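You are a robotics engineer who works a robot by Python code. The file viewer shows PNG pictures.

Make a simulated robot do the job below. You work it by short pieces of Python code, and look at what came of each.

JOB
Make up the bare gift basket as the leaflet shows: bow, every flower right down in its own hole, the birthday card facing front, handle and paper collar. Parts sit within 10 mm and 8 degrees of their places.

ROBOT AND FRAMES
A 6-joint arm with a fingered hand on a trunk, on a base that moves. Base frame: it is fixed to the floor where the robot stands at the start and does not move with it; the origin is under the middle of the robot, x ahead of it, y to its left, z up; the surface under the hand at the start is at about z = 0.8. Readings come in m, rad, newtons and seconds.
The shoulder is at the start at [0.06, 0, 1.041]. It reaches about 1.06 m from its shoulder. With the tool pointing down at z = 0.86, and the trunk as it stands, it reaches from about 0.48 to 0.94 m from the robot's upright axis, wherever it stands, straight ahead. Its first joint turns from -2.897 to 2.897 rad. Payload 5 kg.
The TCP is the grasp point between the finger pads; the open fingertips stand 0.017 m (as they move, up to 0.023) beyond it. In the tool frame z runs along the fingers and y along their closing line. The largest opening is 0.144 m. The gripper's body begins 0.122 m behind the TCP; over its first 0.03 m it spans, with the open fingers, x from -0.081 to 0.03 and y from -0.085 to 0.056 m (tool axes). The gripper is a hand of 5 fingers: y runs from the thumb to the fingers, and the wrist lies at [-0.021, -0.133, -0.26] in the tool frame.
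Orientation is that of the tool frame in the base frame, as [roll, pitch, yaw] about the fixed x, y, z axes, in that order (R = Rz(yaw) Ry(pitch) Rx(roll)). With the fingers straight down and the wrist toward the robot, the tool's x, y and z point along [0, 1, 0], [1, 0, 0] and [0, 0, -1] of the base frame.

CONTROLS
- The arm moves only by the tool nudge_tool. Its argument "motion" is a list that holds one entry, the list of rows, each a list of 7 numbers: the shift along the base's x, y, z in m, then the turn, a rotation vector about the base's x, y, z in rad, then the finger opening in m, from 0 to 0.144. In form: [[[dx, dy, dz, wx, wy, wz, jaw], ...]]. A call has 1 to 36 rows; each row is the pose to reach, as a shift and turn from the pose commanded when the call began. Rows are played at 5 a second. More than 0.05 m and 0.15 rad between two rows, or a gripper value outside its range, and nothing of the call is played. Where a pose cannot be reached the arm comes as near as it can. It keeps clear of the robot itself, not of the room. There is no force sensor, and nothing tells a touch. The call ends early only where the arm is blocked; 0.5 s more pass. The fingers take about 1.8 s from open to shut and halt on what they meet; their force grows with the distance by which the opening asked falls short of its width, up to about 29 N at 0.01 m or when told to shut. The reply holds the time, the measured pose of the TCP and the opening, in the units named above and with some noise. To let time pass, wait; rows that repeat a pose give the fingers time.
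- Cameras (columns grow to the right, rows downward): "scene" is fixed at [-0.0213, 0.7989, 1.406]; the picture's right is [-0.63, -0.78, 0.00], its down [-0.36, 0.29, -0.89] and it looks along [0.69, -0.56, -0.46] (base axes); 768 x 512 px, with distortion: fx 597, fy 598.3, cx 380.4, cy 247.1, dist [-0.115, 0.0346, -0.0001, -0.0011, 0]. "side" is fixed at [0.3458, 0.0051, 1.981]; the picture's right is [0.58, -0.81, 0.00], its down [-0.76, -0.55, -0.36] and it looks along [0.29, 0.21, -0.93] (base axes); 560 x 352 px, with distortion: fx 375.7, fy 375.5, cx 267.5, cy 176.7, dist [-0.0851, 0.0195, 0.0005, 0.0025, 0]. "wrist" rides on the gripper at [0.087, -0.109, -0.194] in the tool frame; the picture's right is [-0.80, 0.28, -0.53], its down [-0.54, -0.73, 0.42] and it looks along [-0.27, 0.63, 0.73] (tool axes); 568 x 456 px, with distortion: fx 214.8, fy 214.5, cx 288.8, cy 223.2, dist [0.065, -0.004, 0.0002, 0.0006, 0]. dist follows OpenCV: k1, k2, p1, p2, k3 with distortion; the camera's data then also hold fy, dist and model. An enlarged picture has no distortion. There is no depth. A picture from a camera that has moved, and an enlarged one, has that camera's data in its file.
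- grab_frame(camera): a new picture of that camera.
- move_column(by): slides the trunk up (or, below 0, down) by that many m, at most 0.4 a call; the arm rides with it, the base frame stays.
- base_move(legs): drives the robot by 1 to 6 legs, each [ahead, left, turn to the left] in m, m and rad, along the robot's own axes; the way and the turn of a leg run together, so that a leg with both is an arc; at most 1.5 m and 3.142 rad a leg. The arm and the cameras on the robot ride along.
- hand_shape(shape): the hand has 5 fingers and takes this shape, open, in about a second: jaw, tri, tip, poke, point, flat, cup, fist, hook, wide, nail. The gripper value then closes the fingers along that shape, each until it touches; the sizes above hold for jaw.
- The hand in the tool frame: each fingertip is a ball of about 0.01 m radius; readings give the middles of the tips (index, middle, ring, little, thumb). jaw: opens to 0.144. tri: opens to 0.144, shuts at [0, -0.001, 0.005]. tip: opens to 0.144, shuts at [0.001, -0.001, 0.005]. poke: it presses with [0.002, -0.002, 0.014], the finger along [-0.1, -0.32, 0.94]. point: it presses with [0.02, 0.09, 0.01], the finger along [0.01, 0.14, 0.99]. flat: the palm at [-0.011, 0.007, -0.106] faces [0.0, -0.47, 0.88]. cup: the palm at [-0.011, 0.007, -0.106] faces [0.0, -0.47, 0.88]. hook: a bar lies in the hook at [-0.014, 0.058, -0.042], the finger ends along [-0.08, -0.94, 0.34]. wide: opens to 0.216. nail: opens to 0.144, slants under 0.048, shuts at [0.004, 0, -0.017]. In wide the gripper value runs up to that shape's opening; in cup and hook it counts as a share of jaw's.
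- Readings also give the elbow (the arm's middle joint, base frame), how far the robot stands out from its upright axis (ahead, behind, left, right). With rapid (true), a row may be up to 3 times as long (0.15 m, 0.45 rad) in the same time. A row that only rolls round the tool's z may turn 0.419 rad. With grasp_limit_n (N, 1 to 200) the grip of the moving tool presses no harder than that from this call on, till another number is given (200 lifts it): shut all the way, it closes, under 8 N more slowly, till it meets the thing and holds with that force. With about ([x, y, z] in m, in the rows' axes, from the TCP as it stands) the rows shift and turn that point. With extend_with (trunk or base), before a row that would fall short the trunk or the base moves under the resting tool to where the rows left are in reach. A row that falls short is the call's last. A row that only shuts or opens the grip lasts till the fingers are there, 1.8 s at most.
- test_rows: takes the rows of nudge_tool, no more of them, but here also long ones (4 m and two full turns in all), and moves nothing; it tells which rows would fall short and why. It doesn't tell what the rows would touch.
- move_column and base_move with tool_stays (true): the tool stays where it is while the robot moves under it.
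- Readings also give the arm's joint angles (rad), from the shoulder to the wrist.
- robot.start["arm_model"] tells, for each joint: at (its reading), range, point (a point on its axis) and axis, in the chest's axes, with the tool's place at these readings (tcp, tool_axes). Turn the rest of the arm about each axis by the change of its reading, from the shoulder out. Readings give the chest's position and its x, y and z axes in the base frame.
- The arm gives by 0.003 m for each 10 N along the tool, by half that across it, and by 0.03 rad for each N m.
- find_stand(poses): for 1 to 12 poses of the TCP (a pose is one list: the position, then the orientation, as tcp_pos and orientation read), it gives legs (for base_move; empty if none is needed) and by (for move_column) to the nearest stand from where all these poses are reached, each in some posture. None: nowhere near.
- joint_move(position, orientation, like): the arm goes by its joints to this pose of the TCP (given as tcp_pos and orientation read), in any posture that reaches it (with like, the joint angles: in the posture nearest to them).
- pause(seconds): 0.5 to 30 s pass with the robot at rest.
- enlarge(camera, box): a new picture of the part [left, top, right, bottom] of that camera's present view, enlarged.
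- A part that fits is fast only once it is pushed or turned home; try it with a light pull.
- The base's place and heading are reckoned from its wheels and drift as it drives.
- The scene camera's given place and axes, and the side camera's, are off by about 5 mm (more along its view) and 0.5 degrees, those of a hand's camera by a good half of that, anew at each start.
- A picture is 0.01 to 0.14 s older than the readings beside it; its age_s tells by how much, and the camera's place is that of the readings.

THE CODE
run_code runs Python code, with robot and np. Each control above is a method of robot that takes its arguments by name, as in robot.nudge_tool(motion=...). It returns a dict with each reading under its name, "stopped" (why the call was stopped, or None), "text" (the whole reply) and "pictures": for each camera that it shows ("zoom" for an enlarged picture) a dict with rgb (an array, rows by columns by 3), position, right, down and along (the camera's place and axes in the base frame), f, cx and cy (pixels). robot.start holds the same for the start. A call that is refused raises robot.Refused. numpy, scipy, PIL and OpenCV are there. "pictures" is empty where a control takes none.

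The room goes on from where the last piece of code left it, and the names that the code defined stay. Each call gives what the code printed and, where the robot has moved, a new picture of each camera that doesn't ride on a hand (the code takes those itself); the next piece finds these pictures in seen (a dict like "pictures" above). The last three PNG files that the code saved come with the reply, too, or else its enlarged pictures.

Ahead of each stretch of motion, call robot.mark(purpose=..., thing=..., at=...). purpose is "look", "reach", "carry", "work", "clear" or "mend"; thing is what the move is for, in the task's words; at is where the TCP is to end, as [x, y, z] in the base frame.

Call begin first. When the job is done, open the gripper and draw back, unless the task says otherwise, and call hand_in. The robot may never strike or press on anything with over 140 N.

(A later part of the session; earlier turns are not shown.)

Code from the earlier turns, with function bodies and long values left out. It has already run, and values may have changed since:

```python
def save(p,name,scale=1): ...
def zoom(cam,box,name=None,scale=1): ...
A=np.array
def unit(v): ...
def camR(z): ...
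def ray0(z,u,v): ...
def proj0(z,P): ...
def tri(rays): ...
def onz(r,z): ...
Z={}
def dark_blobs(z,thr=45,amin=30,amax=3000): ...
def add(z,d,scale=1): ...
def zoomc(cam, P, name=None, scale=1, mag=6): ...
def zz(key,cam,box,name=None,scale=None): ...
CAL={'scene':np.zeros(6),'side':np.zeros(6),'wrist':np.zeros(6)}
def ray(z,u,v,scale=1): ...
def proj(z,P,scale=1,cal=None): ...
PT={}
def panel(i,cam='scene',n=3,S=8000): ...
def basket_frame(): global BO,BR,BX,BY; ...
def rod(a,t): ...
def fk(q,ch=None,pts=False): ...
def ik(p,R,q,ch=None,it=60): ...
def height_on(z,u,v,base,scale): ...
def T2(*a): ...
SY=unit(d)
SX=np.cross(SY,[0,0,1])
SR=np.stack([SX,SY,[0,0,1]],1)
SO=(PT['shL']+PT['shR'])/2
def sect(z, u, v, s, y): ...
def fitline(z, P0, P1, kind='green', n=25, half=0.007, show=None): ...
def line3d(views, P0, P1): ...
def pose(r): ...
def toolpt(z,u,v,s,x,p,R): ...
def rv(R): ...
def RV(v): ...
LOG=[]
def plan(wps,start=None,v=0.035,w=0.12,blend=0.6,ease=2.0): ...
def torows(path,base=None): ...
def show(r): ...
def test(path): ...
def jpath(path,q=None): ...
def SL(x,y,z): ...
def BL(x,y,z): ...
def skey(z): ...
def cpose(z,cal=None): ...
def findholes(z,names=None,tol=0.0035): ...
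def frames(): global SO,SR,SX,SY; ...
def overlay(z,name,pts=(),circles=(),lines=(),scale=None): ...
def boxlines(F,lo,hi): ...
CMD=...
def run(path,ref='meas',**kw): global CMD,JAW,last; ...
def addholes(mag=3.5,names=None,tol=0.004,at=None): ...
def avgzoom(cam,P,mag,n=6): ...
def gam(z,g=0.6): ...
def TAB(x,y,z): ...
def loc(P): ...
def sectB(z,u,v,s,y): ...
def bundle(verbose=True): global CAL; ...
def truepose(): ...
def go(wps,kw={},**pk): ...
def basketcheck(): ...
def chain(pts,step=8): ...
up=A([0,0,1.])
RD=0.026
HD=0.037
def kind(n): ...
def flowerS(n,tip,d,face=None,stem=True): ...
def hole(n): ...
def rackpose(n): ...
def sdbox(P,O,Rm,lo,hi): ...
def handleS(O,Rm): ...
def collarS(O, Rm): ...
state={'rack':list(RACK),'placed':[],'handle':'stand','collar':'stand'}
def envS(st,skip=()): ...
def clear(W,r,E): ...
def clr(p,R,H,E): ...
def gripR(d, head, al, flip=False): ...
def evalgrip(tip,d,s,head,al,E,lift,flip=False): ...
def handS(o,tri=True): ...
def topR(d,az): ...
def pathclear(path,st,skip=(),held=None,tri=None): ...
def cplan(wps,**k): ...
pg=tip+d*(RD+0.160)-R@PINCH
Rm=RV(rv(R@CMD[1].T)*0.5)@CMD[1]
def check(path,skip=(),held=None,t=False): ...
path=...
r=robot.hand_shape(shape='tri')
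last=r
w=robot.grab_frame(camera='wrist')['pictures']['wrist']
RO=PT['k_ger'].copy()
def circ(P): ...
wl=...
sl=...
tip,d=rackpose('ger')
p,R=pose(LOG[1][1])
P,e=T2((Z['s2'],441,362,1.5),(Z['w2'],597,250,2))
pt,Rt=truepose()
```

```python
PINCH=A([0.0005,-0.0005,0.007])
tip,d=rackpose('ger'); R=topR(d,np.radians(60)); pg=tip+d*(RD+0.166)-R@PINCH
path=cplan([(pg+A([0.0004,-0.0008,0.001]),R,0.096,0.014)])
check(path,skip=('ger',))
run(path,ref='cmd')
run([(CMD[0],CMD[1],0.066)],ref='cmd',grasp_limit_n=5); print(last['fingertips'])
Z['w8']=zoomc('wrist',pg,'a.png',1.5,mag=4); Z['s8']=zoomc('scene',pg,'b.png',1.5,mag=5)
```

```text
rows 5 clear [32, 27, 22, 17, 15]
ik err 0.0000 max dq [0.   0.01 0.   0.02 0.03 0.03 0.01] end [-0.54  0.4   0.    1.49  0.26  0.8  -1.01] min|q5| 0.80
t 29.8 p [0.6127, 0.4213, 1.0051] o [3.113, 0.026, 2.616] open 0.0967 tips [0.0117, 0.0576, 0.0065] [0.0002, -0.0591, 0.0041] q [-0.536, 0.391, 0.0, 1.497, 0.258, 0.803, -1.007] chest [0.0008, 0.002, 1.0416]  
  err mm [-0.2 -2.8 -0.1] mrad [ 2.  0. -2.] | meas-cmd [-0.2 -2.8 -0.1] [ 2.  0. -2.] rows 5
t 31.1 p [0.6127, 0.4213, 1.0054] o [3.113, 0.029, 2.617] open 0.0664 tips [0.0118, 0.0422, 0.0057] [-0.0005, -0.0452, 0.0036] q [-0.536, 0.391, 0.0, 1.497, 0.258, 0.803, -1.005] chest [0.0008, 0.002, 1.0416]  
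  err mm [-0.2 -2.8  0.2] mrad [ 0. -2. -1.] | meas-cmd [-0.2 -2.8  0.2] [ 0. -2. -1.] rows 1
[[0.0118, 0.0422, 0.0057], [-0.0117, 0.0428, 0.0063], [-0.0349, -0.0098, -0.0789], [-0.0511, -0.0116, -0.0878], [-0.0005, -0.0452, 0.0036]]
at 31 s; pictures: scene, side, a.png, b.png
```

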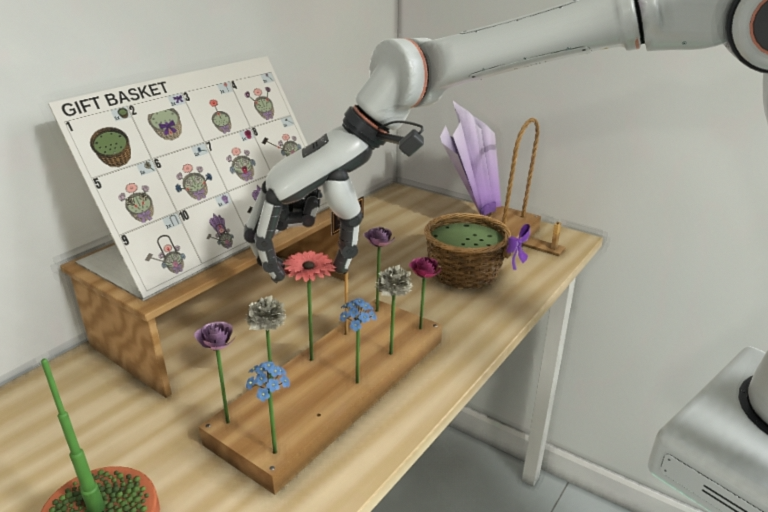

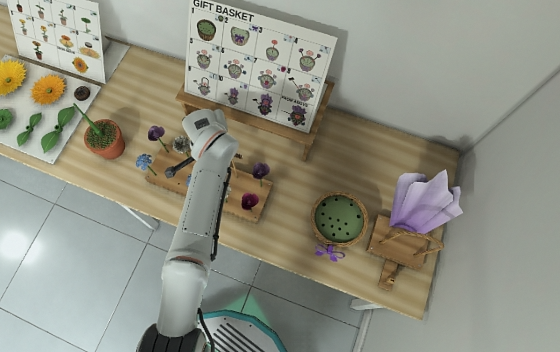

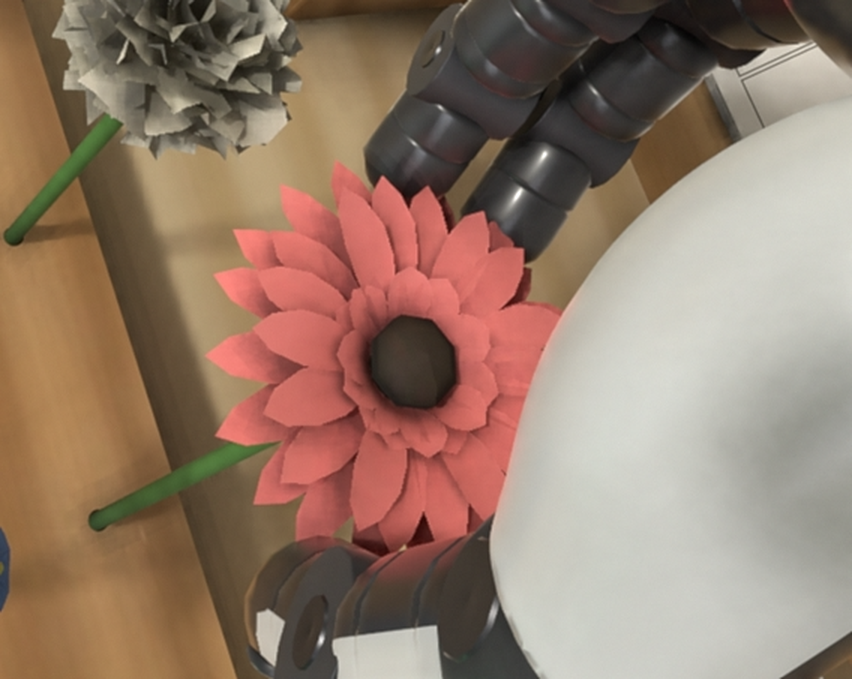

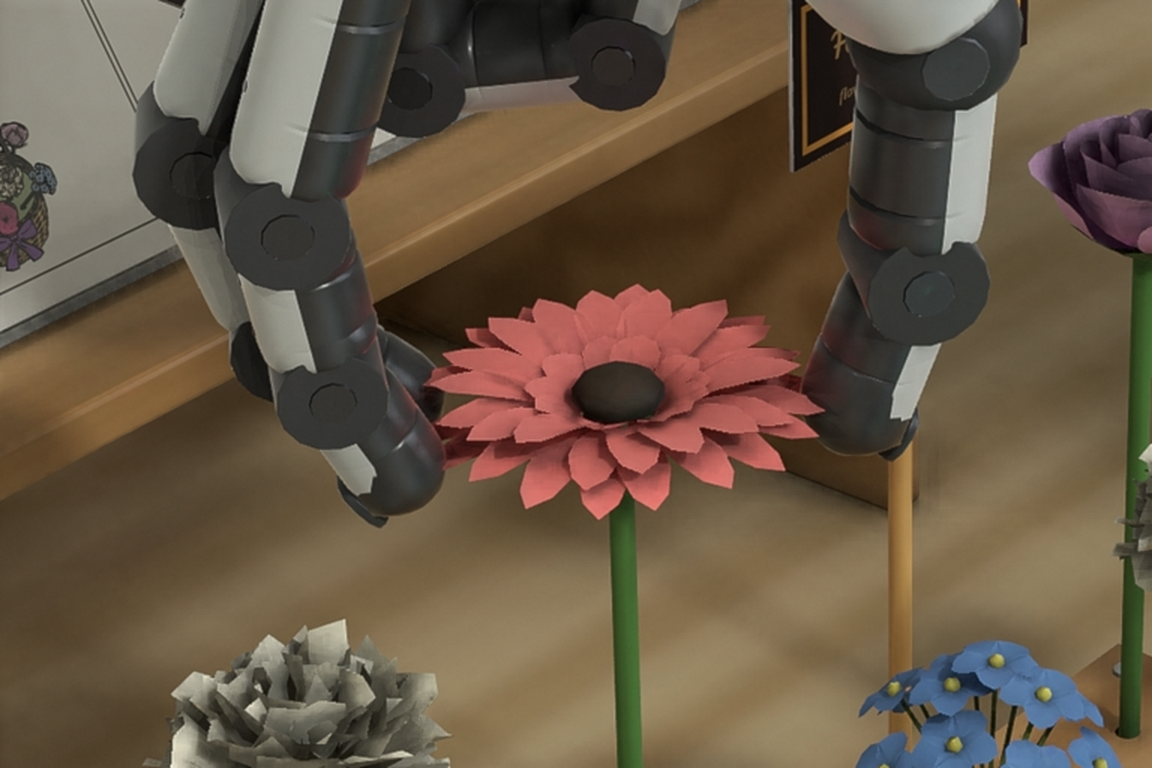

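```python
def wray_tool(z,u,v,s):
    # ray in the tool frame, free of reading noise
    p,R=pose(last); c=CAL['wrist']; R0=camR(z); o=A(z['position'])+R0@c[:3]; Rc=R0@RV(c[3:])
    u=(u+.5)/s-.5; v=(v+.5)/s-.5; dd=unit(Rc@A([(u-z['cx'])/z['f'],(v-z['cy'])/z['f'],1.]))
    return (o-p)@R,dd@R
p,R=pose(last)
Pc=onz(ray(Z['s8'],618,392,1.5),RO[2]+0.1698); print('head centre world',(Pc-RO)*1000,'tool(meas)',(Pc-p)@R*1000)
o,dd=wray_tool(Z['w8'],413,362,1.5); zz_=((Pc-p)@R)[2]; print('tool (wrist)',(o+dd*(zz_-o[2])/dd[2])*1000)
print(proj(Z['w8'],PT['k_ger'],1.5),proj(Z['w8'],PT['k_w1'],1.5))
for part,r in LOG[-3:]: print(r['joint angles'],r['robot x, y, heading'],r['chest axes'])
```

```text
head centre world [ -6.7172  -2.3296 169.8   ] tool(meas) [2.1122 2.0784 4.3312]
tool (wrist) [1.4132 1.3395 4.3312]
[ 96.1303 515.9599] [ 11.7449 232.4847]
[-0.539, 0.367, 0.0, 1.424, 0.182, 0.902, -0.969] [-0.0032, 0.0031, -0.006] [[1.0, 0.0, -0.001], [0.0, 1.0, -0.0013], [0.001, 0.0013, 1.0]]
[-0.536, 0.391, 0.0, 1.497, 0.258, 0.803, -1.007] [-0.0032, 0.0031, -0.006] [[1.0, 0.0, -0.0011], [0.0, 1.0, -0.0014], [0.0011, 0.0014, 1.0]]
[-0.536, 0.391, 0.0, 1.497, 0.258, 0.803, -1.005] [-0.0032, 0.0031, -0.006] [[1.0, 0.0, -0.0011], [0.0, 1.0, -0.0014], [0.0011, 0.0014, 1.0]]
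at 31 s; pictures: none, as the robot has not moved
```

```python
run([(CMD[0]+CMD[1]@A([0.0006,0.0006,0]),CMD[1],0.058),(CMD[0]+CMD[1]@A([0.0006,0.0006,0]),CMD[1],0.0)],ref='cmd',grasp_limit_n=5); print(last['fingertips'])
Z['w8']=zoomc('wrist',pg,'a.png',1.5,mag=4); Z['s8']=zoomc('scene',pg,'b.png',1.5,mag=5)
```

```text
t 32.2 p [0.6118, 0.4243, 1.0042] o [3.116, 0.028, 2.616] open 0.0648 tips [0.0116, 0.0412, 0.005] [0.0004, -0.0432, 0.0039] q [-0.538, 0.393, 0.0, 1.494, 0.255, 0.803, -1.002] chest [0.0008, 0.002, 1.0416]  
  err mm [-0.8 -0.6 -1. ] mrad [-2.  0. -2.] | meas-cmd [-0.8 -0.6 -1. ] [-2.  0. -2.] rows 2
[[0.0116, 0.0412, 0.005], [-0.0122, 0.0415, 0.0049], [-0.035, -0.009, -0.0882], [-0.052, -0.0088, -0.0964], [0.0004, -0.0432, 0.0039]]
at 32 s; pictures: scene, side, a.png, b.png
```

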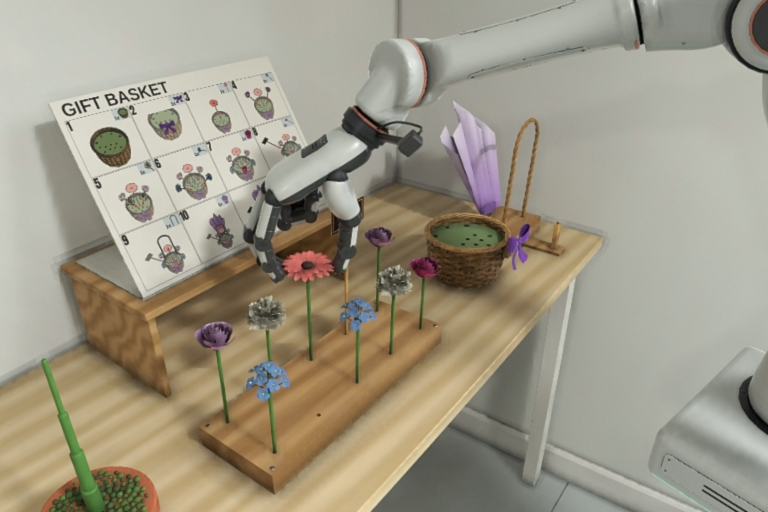

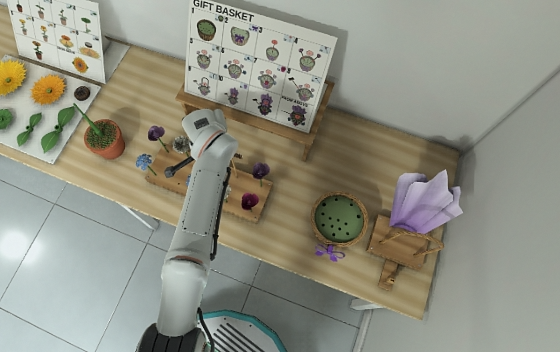

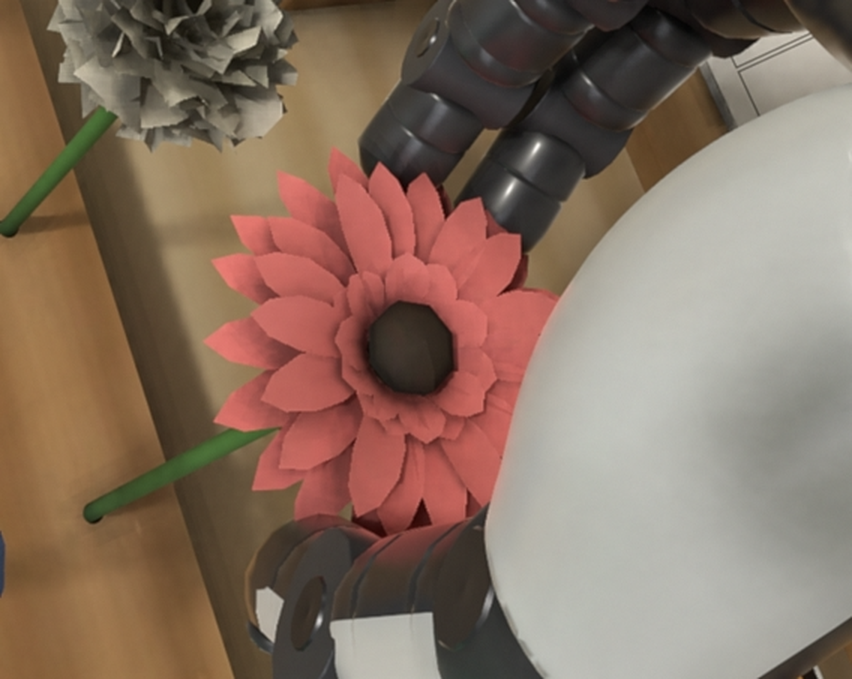

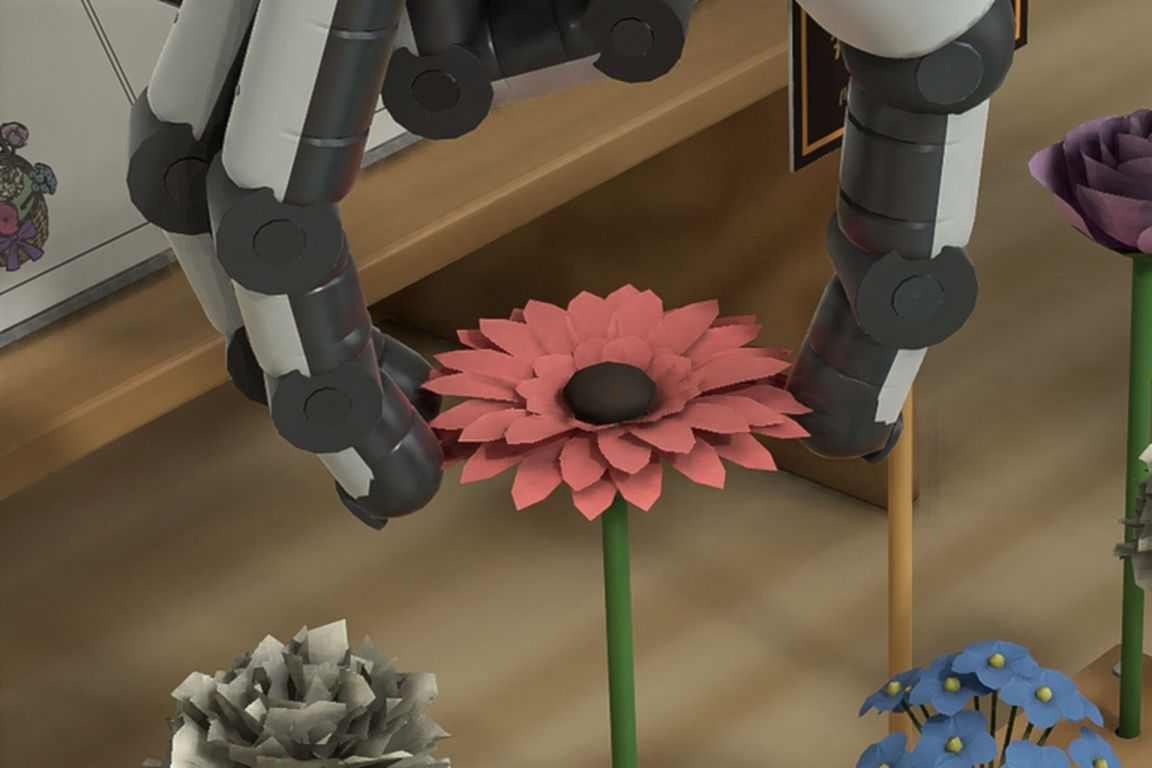

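```python
h,db=hole('ger')
robot.mark(purpose='carry',thing='gerbera flower',at=(h+db*(RD+0.166-HD+0.007)).tolist())
go([(CMD[0]+d*0.05,None,0,0.014)]); print(last['fingertips'])
state['rack'].remove('ger')
p,R=pose(last); tipg=p+R@(PINCH+A([0,0,RD+0.166]))
Z['w9']=zoomc('wrist',tipg+up*0.04,'a.png',2,mag=5); Z['s9']=zoomc('scene',tipg+up*0.09,'b.png',1.5,mag=3.2)
print(proj(Z['w9'],tipg,2),proj(Z['s9'],tipg,1.5))
```

```text
t 33.7 p [0.6096, 0.424, 1.0543] o [3.113, 0.028, 2.615] open 0.0636 tips [0.0116, 0.0412, 0.005] [0.0004, -0.0432, 0.0039] q [-0.539, 0.363, 0.0, 1.412, 0.169, 0.92, -0.963] chest [0.0008, 0.0021, 1.0415]  
  err mm [-1.2 -0.4 -0.8] mrad [ 1. -1. -3.] | meas-cmd [-1.2 -0.4 -0.8] [ 1. -1. -3.] rows 6
[[0.0116, 0.0412, 0.005], [-0.0122, 0.0415, 0.0049], [-0.0346, -0.0075, -0.0911], [-0.0519, -0.0075, -0.099], [0.0004, -0.0432, 0.0039]]
[469.6701 508.4208] [619.5153 613.5205]
at 34 s; pictures: scene, side, a.png, b.png
```

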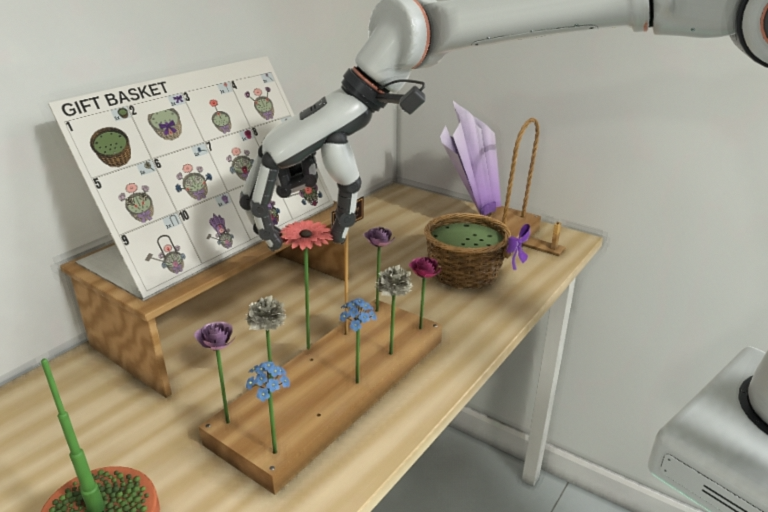

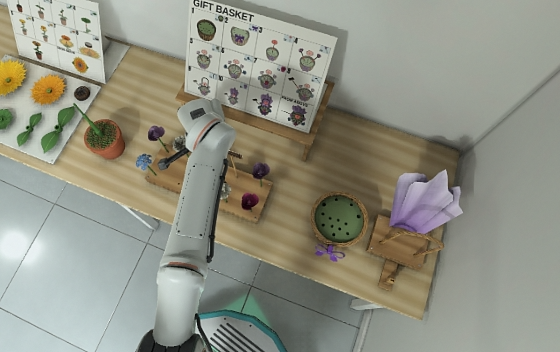

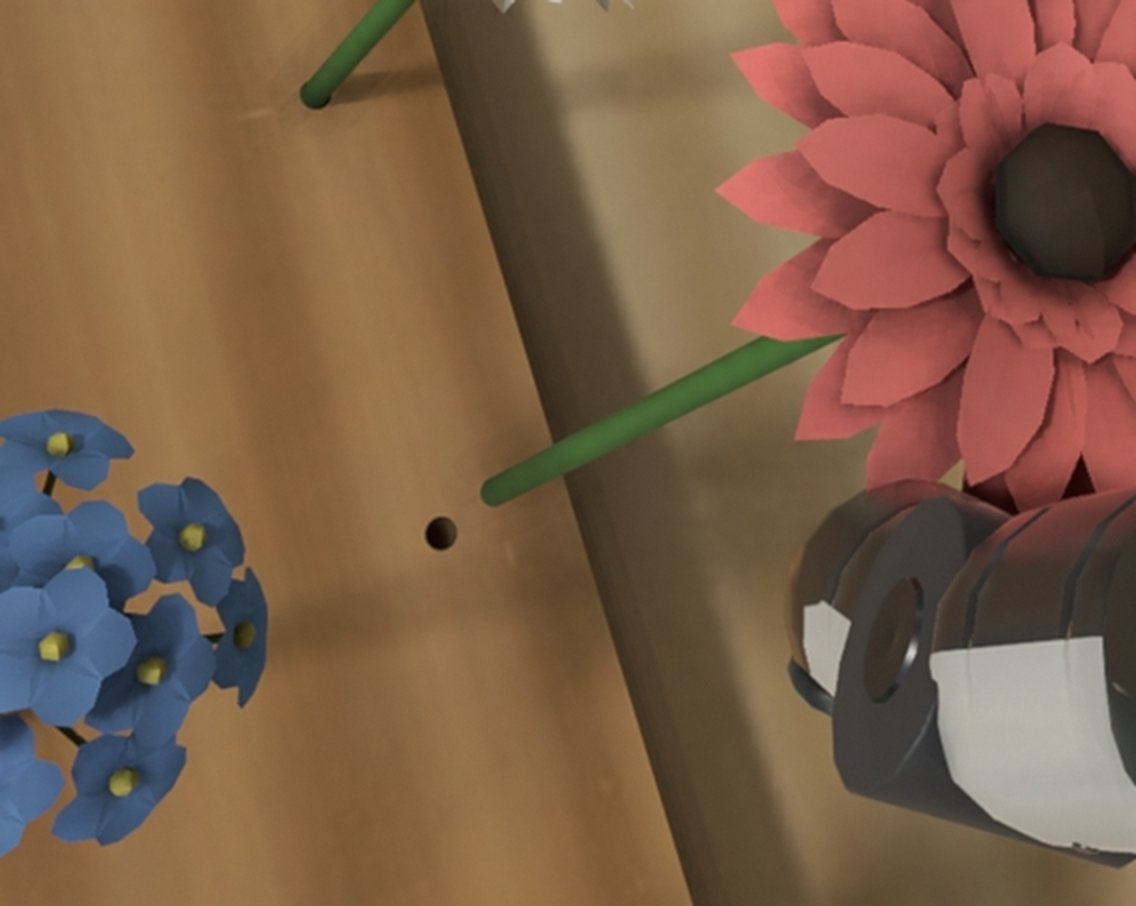

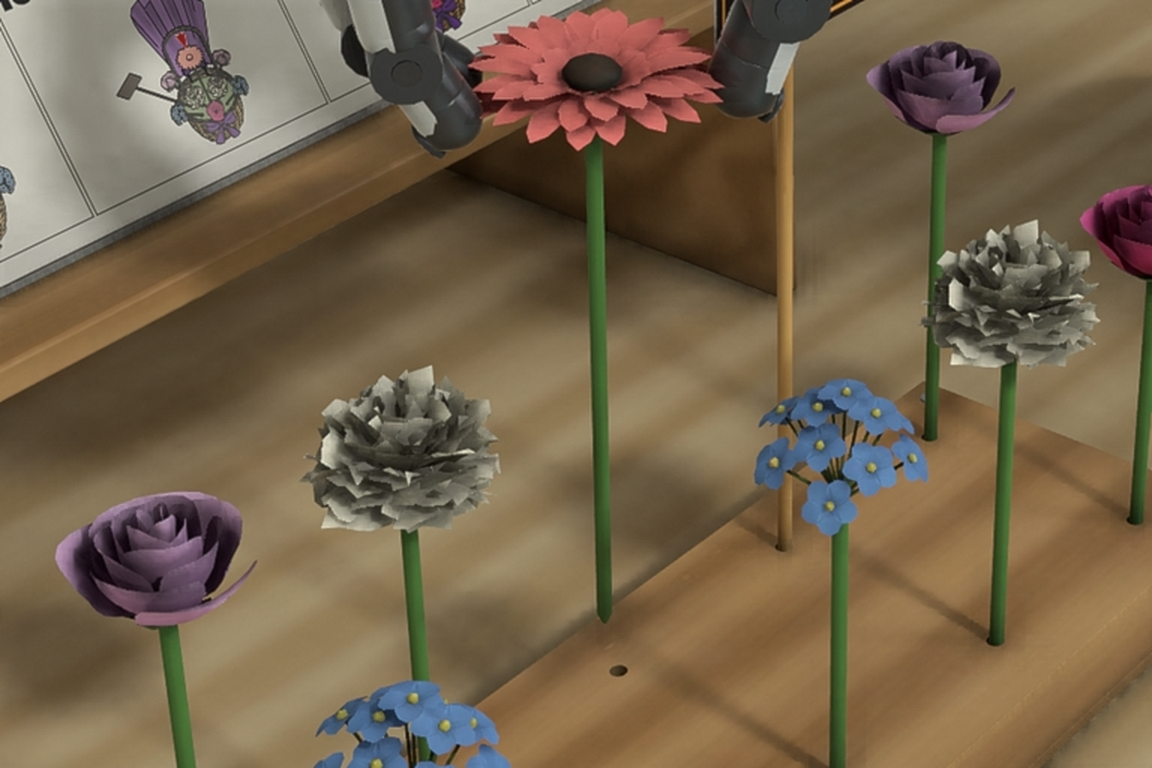

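```python
def stemfit(tip,d,L,cams=('scene','wrist','side'),half=0.012,s0=0.006,name=None,kind_='green',mags={'scene':5,'wrist':4,'side':6},quiet=False):
    P0,P1=tip+d*s0,tip+d*L; zs={c:zoomc(c,(P0+P1)/2,mag=mags[c]) for c in cams}
    for hf in (half,0.0055):
        vs=[(z,fitline(z,P0,P1,n=50,half=hf)[0]) for z in zs.values()]; vs=[(z,p) for z,p in vs if len(p)>=4]
        P0,P1,e=line3d(vs,P0,P1)
    if not quiet: print('stem pts',[(z['cam'],len(p)) for z,p in vs],'rms mm %.2f'%e)
    d=unit(P1-P0)
    return P0-d*s0,d,zs
def onstem(z,u,v,s,tip,d):
    o,dd=ray(z,u,v,s); M=np.stack([d,-dd],1); t=np.linalg.lstsq(M,o-tip,rcond=None)[0]; return tip+d*t[0]
add(Z['w9'],dict(k_ger=(441,533),k_w1=(316,95)),2); add(Z['s9'],dict(k_ger=(618.5,670.5)),1.5); bundle(False)
pt,Rt=truepose(); print('true-cmd',(pt-CMD[0])*1000)
t_,d_,zs=stemfit(tipg,R@A([0,0,-1.]),0.14)
t_=onstem(Z['s9'],605,623,1.5,t_,d_)
TIPT=(t_-pt)@Rt; DT=d_@Rt; print(TIPT*1000,DT,(t_-RO)*1000)
def alignR(R,dT,dW):
    a=R@dT; ax=np.cross(a,dW); s=np.linalg.norm(ax); return R if s<1e-9 else RV(ax/s*np.arctan2(s,a@dW))@R
def heldS(n,face=None): return flowerS(n,TIPT,DT,face=face)
def heldstem(L):
    return A([np.r_[TIPT+DT*s,0.003] for s in np.arange(0,L,0.01)])
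h,db=hole('ger'); Rb=alignR(topR(db,np.radians(20)),DT,db); ph=h+db*0.012-Rb@TIPT
HW=0.065
path=cplan([(CMD[0]+up*0.07-SX*0.02,None,0),(CMD[0]+up*0.16-SX*0.05-SY*0.09,None,0),(A([0.655,0.15,1.205]),Rb,0),(ph+up*0.07,Rb,0),(ph,Rb,0,0.018)],v=0.04,blend=0.8)
check(path,held=np.r_[heldS('ger'),heldstem(0.05)])
```

```text
true-cmd [-1.6193  0.0419 -0.8983]
stem pts [('scene', 50), ('wrist', 38)] rms mm 0.03
[ -1.7877   4.3694 203.1391] [ 0.0044 -0.0093 -0.9999] [ 1.735   3.1381 20.1556]
rows 21 clear [3, 4, 27, 19, 16, 23, 26, 25, 20, 26, 47, 73, 92, 74, 70, 73, 62, 44, 26, 13, 8]
ik err 0.0000 max dq [0.07 0.04 0.   0.04 0.05 0.08 0.09] end [ 0.12  0.26  0.    1.45  0.05  1.07 -0.88] min|q5| 0.94
at 34 s; pictures: 257_zoom.png, 259_zoom.png, 260_zoom.png
```

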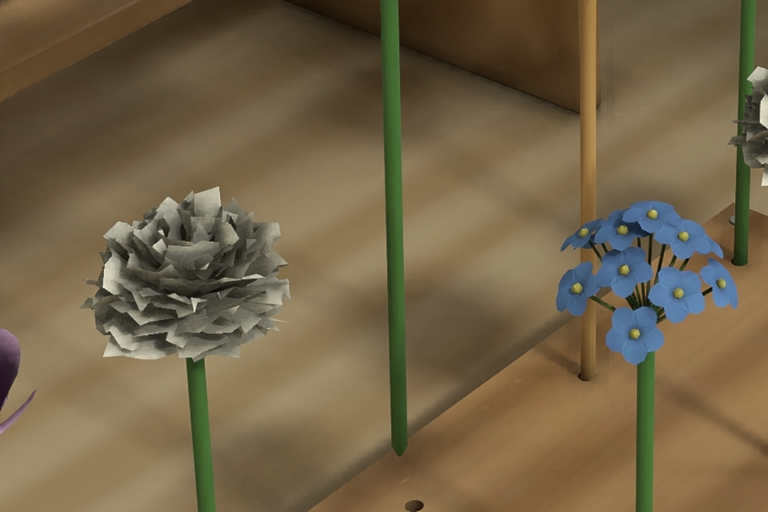

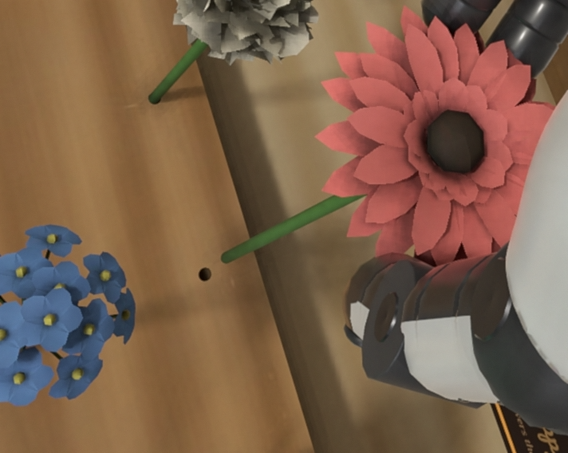

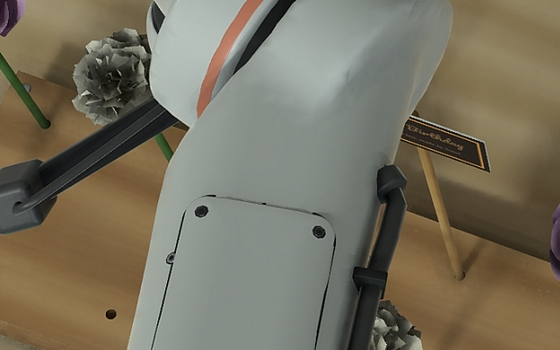

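```python
RD=0.030
path=cplan([(CMD[0]+up*0.07-SX*0.04+SY*0.012,None,0),(CMD[0]+up*0.165-SX*0.055-SY*0.09,None,0),(A([0.655,0.15,1.205]),Rb,0),(ph+up*0.07,Rb,0),(ph,Rb,0,0.018)],v=0.04,blend=0.8)
check(path,held=np.r_[heldS('ger'),heldstem(0.05)])
run(path,ref='cmd')
def locate(at=None,names=None):
    # add the visible holes of this wrist station and refit; returns the true pose
    addholes(at=at,names=names); bundle(False); pt,Rt=truepose()
    print('true-cmd',np.round((pt-CMD[0])*1000,1),np.round(rv(Rt@CMD[1].T)*1000,1)); return pt,Rt
def aim(n,t_,d_):
    h,db=hole(n); s=(t_-h)@db; off=t_-h-s*db
    print('tip above hole %.1f mm, off'%(s*1000),np.round(off@BR*1000,1),'angle %.1f deg'%np.degrees(np.arccos(np.clip(d_@db,-1,1)))); return off
pt,Rt=locate(); aim('ger',pt+Rt@TIPT,Rt@DT)
t_,d_,zs=stemfit(pt+Rt@TIPT,Rt@DT,0.14,s0=0.006,half=0.007); aim('ger',t_,d_)
z=zoomc('wrist',h+db*0.02,mag=7); overlay(z,'a.png',lines=[(h,h+db*0.1)],pts=[t_],scale=1.5)
z=zoomc('scene',h+db*0.02,mag=8); overlay(z,'b.png',lines=[(h,h+db*0.1)],pts=[t_],scale=1.2)
```

```text
rows 22 clear [4, 9, 30, 28, 30, 30, 32, 31, 26, 24, 33, 54, 80, 88, 72, 70, 74, 60, 43, 25, 13, 8]
ik err 0.0000 max dq [0.07 0.05 0.   0.04 0.05 0.08 0.09] end [ 0.12  0.26  0.    1.45  0.05  1.07 -0.88] min|q5| 0.94
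t 38.6 p [0.7027, 0.0026, 1.0894] o [-3.096, -0.01, 1.918] open 0.063 tips [0.0118, 0.0415, 0.0063] [0.0004, -0.0432, 0.0039] q [0.117, 0.257, 0.0, 1.45, 0.047, 1.07, -0.881] chest [0.0005, 0.0006, 1.0402]  
  err mm [-1.1  0.1 -0.2] mrad [ 3.  2. -2.] | meas-cmd [-1.1  0.1 -0.2] [ 3.  2. -2.] rows 22
holes ['cL', 'hL', 'card', 'pL', 'pR', 'wL', 'wR', 'bL', 'bR', 'red'] [-0.1549 -0.3389  0.    ]
true-cmd [-1.1  0.3  0. ] [ 3.   1.5 -1.1]
tip above hole 11.9 mm, off [-0.8  1.2  0. ] angle 0.2 deg
stem pts [('scene', 50), ('wrist', 43), ('side', 35)] rms mm 0.19
tip above hole 11.9 mm, off [-0.6 -1.5  0. ] angle 0.5 deg
at 39 s; pictures: scene, side, a.png, b.png
```

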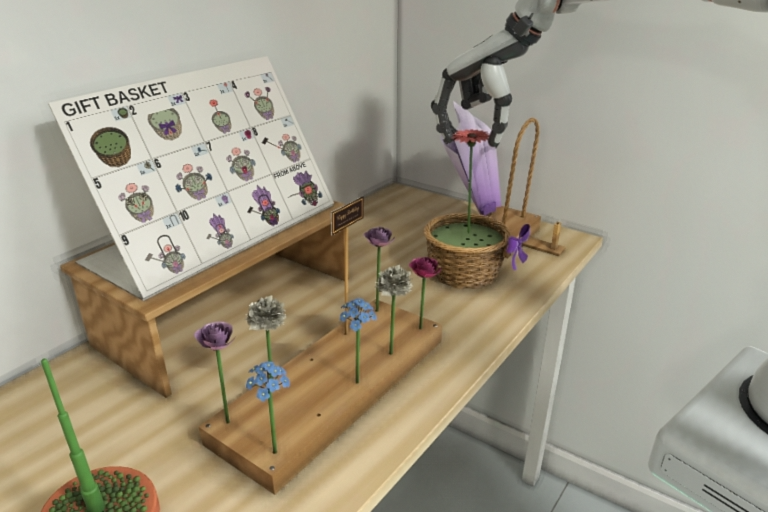

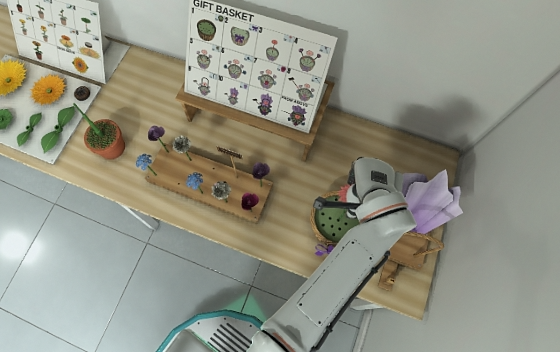

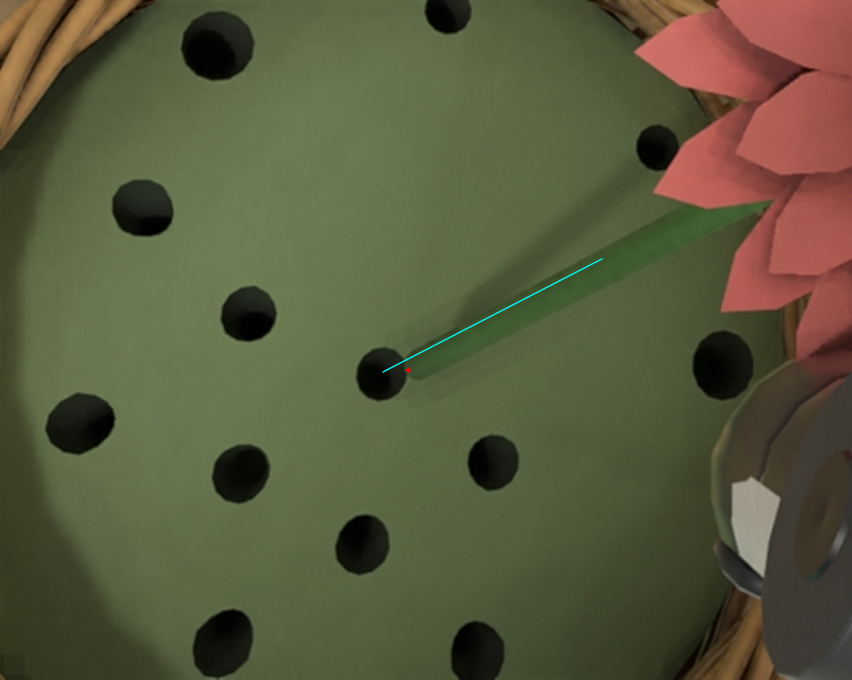

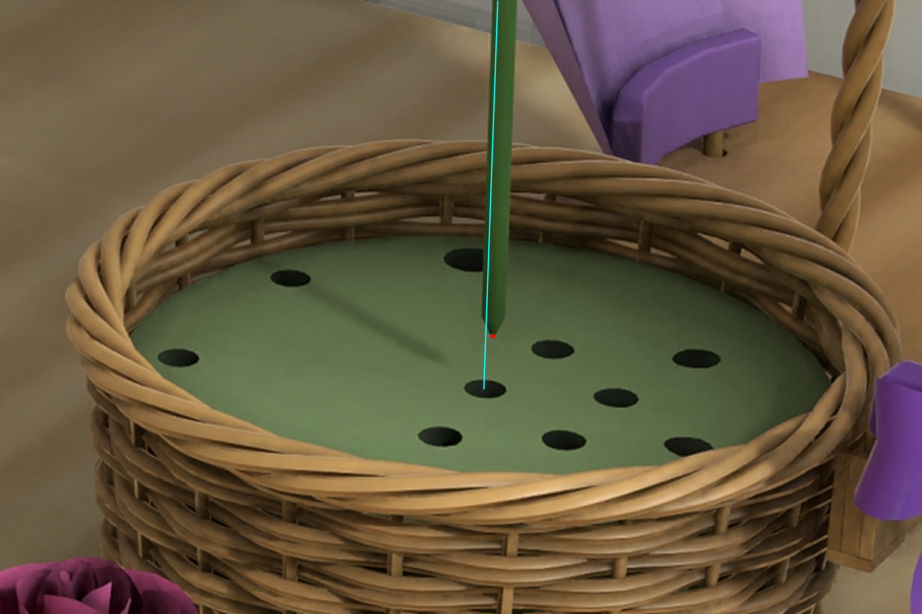

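```python
def insert(n,t_,d_,pt,depth,step=0.008,mid=0.003):
    # move so that the measured stem lies on the hole's axis, then slide in
    h,db=hole(n); dR=alignR(np.eye(3),d_,db)
    P=lambda s: CMD[0]+(h+db*s+dR@(pt-t_)-pt); Rn=dR@CMD[1]
    return cplan([(P(mid),Rn,0,0.006),(P(-depth),Rn,0,step)],blend=0.3,ease=1.5)
path=insert('ger',t_,d_,pt,0.035); run(path,ref='cmd'); print(last['fingertips'])
basketcheck()
Z['sa']=zoomc('scene',h+db*0.085,'a.png',1.5,mag=3.6)
print('head centre along',(onstem(Z['sa'],*proj(Z['sa'],h+db*0.165),1,h,db)-h)@db, proj(Z['sa'],h+db*0.165,1.5))
z=zoomc('wrist',h+db*0.05,mag=5); overlay(z,'b.png',scale=1.3)
```

```text
t 41.2 p [0.7012, 0.0022, 1.0433] o [-3.091, -0.018, 1.918] open 0.0625 tips [0.0118, 0.0415, 0.0063] [0.0004, -0.0426, 0.0051] q [0.117, 0.271, 0.0, 1.545, 0.115, 0.956, -0.895] chest [0.0004, 0.0007, 1.0402]  
  err mm [-2.3  0.   0.6] mrad [ 1.  4. -1.] | meas-cmd [-2.3  0.   0.6] [ 1.  4. -1.] rows 8
[[0.0118, 0.0415, 0.0063], [-0.0122, 0.0415, 0.0049], [-0.0346, -0.0075, -0.0911], [-0.0519, -0.0075, -0.099], [0.0004, -0.0426, 0.0051]]
scene 7 [ 0.04 -0.01  0.  ]
side 6 [-0.13 -0.05  0.  ]
head centre along 0.16500000000000034 [591.9725 173.6683]
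at 41 s; pictures: scene, side, a.png, b.png
```

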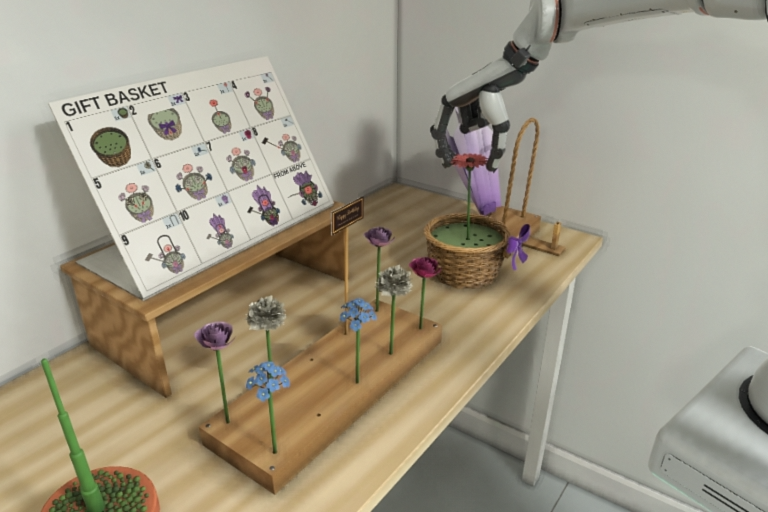

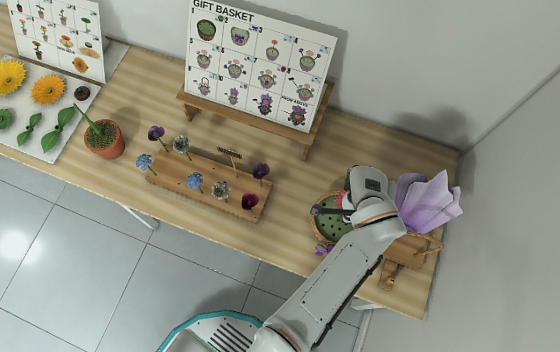

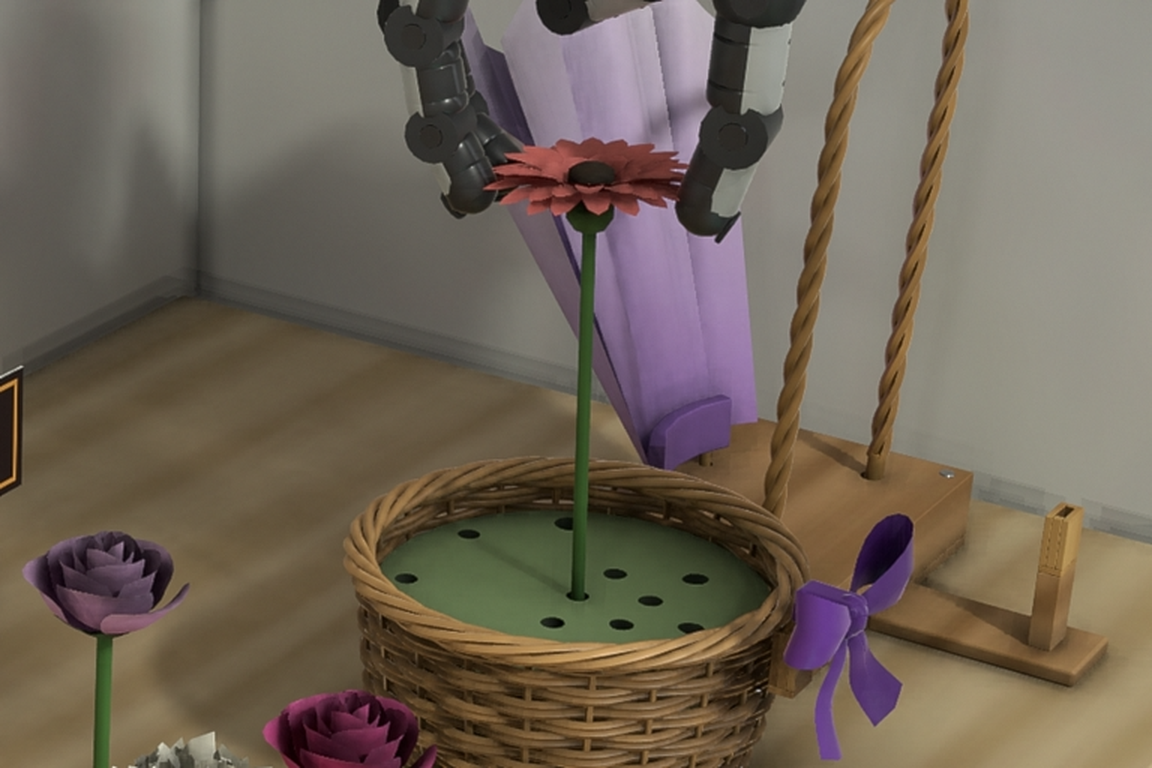

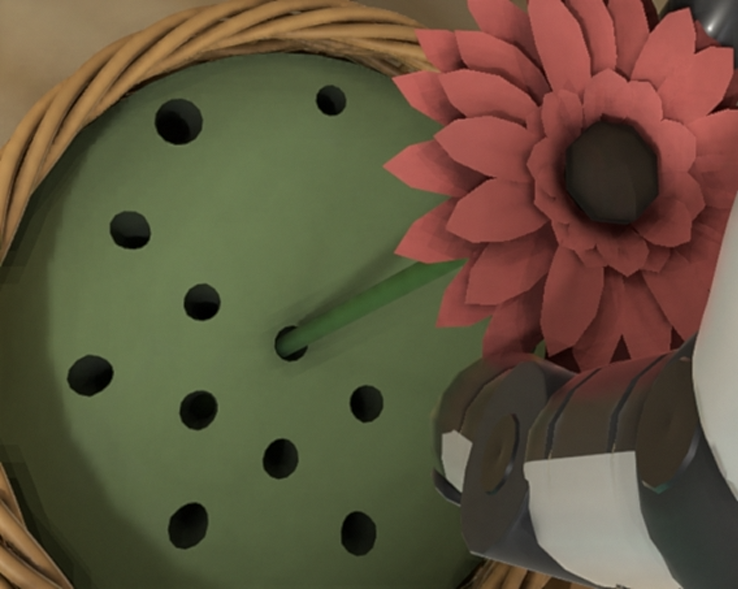

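```python
go([(CMD[0]-db*0.004,None,0,0.003)],ease=0.5)
Z['sb']=zoomc('scene',h+db*0.16,'a.png',1.2,mag=8); print(proj(Z['sb'],A([h+db*s for s in (0.165,0.160)]),1.2))
robot.mark(purpose='clear',thing='gerbera flower',at=(CMD[0]+db*0.05).tolist())
run([(CMD[0],CMD[1],0.094)],ref='cmd')
Z['sb2']=zoomc('scene',h+db*0.16,'b.png',1.2,mag=8)
state['placed'].append('ger')
```

```text
t 42.0 p [0.702, 0.0019, 1.0384] o [-3.089, -0.017, 1.917] open 0.06 tips [0.0123, 0.0404, 0.0062] [0.0001, -0.0406, 0.004] q [0.117, 0.276, 0.0, 1.548, 0.119, 0.949, -0.895] chest [0.0006, 0.0006, 1.0401]  
  err mm [-1.3 -0.2 -0.4] mrad [-0.  5. -2.] | meas-cmd [-1.3 -0.2 -0.4] [-0.  5. -2.] rows 2
[[485.7482 280.4824]
 [484.8792 304.6474]]
t 43.7 p [0.702, 0.002, 1.0385] o [-3.092, -0.018, 1.916] open 0.0942 tips [0.0131, 0.0559, 0.0055] [-0.0005, -0.0583, 0.0047] q [0.117, 0.274, 0.0, 1.55, 0.12, 0.949, -0.897] chest [0.0006, 0.0006, 1.0402]  
  err mm [-1.3 -0.1 -0.3] mrad [ 2.  3. -3.] | meas-cmd [-1.3 -0.1 -0.3] [ 2.  3. -3.] rows 1
at 44 s; pictures: scene, side, a.png, b.png
```

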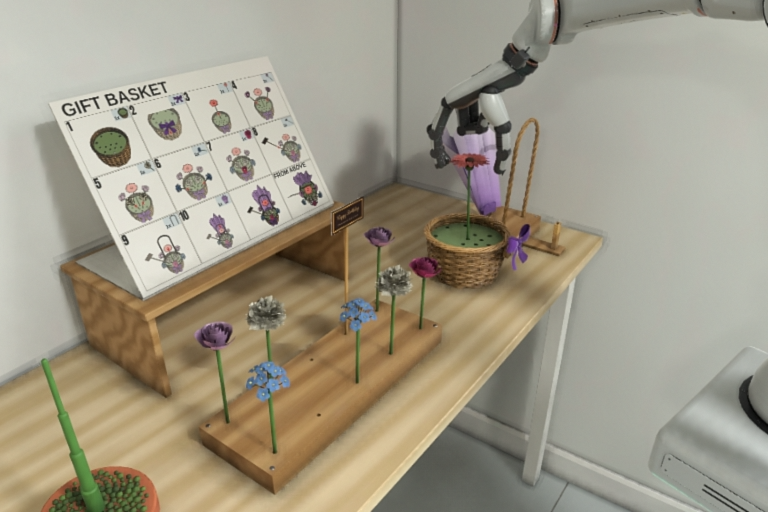

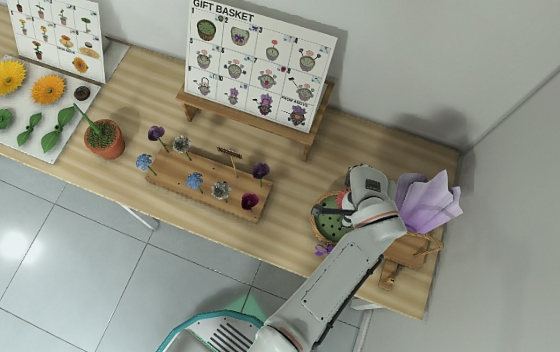

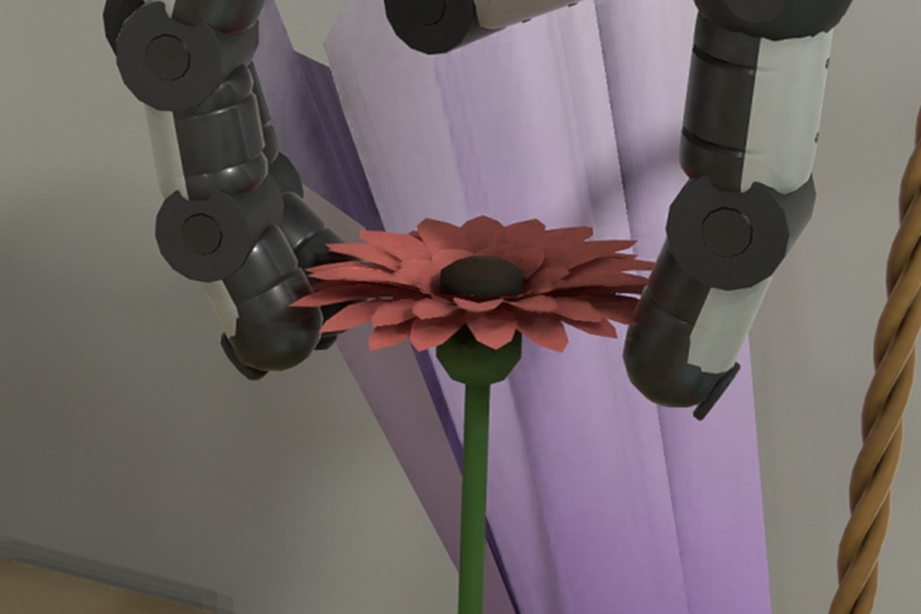

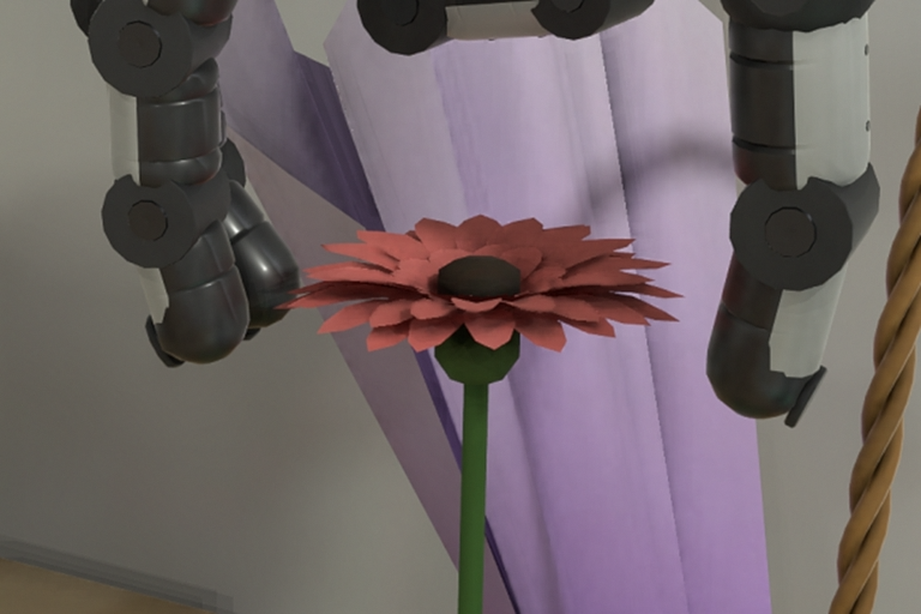

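```python
HD=0.035
def man(z,Q,s): return (z,[((u+.5)/s-.5,(v+.5)/s-.5) for u,v in Q])
def sloc(P): return np.round((P-SO)@SR*1000,1)
a_,b_,e=line3d([man(Z['sc_hd'],[(665,655),(690,510),(716,370),(739,240)],1.5),man(Z['si_hd'],[(490,626),(570,604),(655,578)],2)],SL(0,-54.7,0),SL(0,-54.7,180)); print(sloc(a_),sloc(b_),e)
a_,b_,e=line3d([man(Z['sc_hd'],[(566,690),(590,540),(612,400),(636,280)],1.5),man(Z['si_hd'],[(260,541),(330,510),(395,482)],2)],SL(0,54.7,0),SL(0,54.7,180)); print(sloc(a_),sloc(b_),e)
def sectX(z,u,v,s,x):
    o,dd=ray(z,u,v,s); t=(x/1000-(o-SO)@SX)/(dd@SX); return sloc(o+t*dd)
for x in (-10,-14): print([sectX(Z['si_hd'],*q,2,x) for q in [(430,475),(500,489),(570,512),(630,535),(670,560)]],[sectX(Z['sc_hd'],*q,1.5,x) for q in [(665,215),(695,175),(718,163),(738,180)]])
for n,a,b in [('apex',(693,61),(298,66)),('R front tip',(812,350),(517,236)),('L inner corner',(448,169),(298,250)),('R bottom',(508,508),(547,619)),('L back',(418,88),(231,252)),('L back2',(543,92),(259,195))]:
    P,e=T2((Z['si_hd'],*a,2),(Z['sc_hd'],*b,1.5)); print(n,sloc(P),e)
print([sloc(onz(ray(Z['w_st'],*q,2),SO[2])) for q in [(830,421),(1030,567)]])
S=np.r_[handleS(SO,SR),collarS(SL(58,0,0),SR)]
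overlay(Z['sc_hd'],'a.png',circles=[(s[:3],s[3]) for s in S],scale=1.2); overlay(Z['si_hd'],'b.png',circles=[(s[:3],s[3]) for s in S],scale=1.5)
```

```text
[ -2.5 -52.1   0. ] [-12.1 -53.9 180. ] 0.2132713933015925
[-3.4 57.9  0. ] [-10.4  49.2 180. ] 0.4831358483372043
[array([-10. ,  42.4, 204.8]), array([-10. ,  19.5, 217.6]), array([-10. ,  -6.6, 220.4]), array([-10. , -30.3, 219.1]), array([-10. , -50.8, 207.7])] [array([-10. ,  19.3, 228.4]), array([-10. ,  -6.7, 238.8]), array([-10. , -29.4, 238.7]), array([-10. , -53.2, 226.3])]
[array([-14. ,  45.6, 216.4]), array([-14. ,  23. , 229.1]), array([-14. ,  -2.9, 231.8]), array([-14. , -26.3, 230.6]), array([-14. , -46.4, 219.3])] [array([-14. ,  28.9, 231.3]), array([-14. ,   3.1, 241.6]), array([-14. , -19.3, 241.5]), array([-14. , -42.9, 229.3])]
apex [170.5   0.1 258.6] 0.0
R front tip [ 110.  -101.5  170.4] 0.5
L inner corner [123.8  66.  200.3] 8.9
R bottom [ 52.9 -46.9  15. ] 0.4
L back [149.4  85.  201.3] 0.0
L back2 [162.2  39.6 212.3] 2.8
[array([64.3, 23.3,  0. ]), array([ 64.1, -25. ,   0. ])]
at 44 s; pictures: a.png, b.png
```

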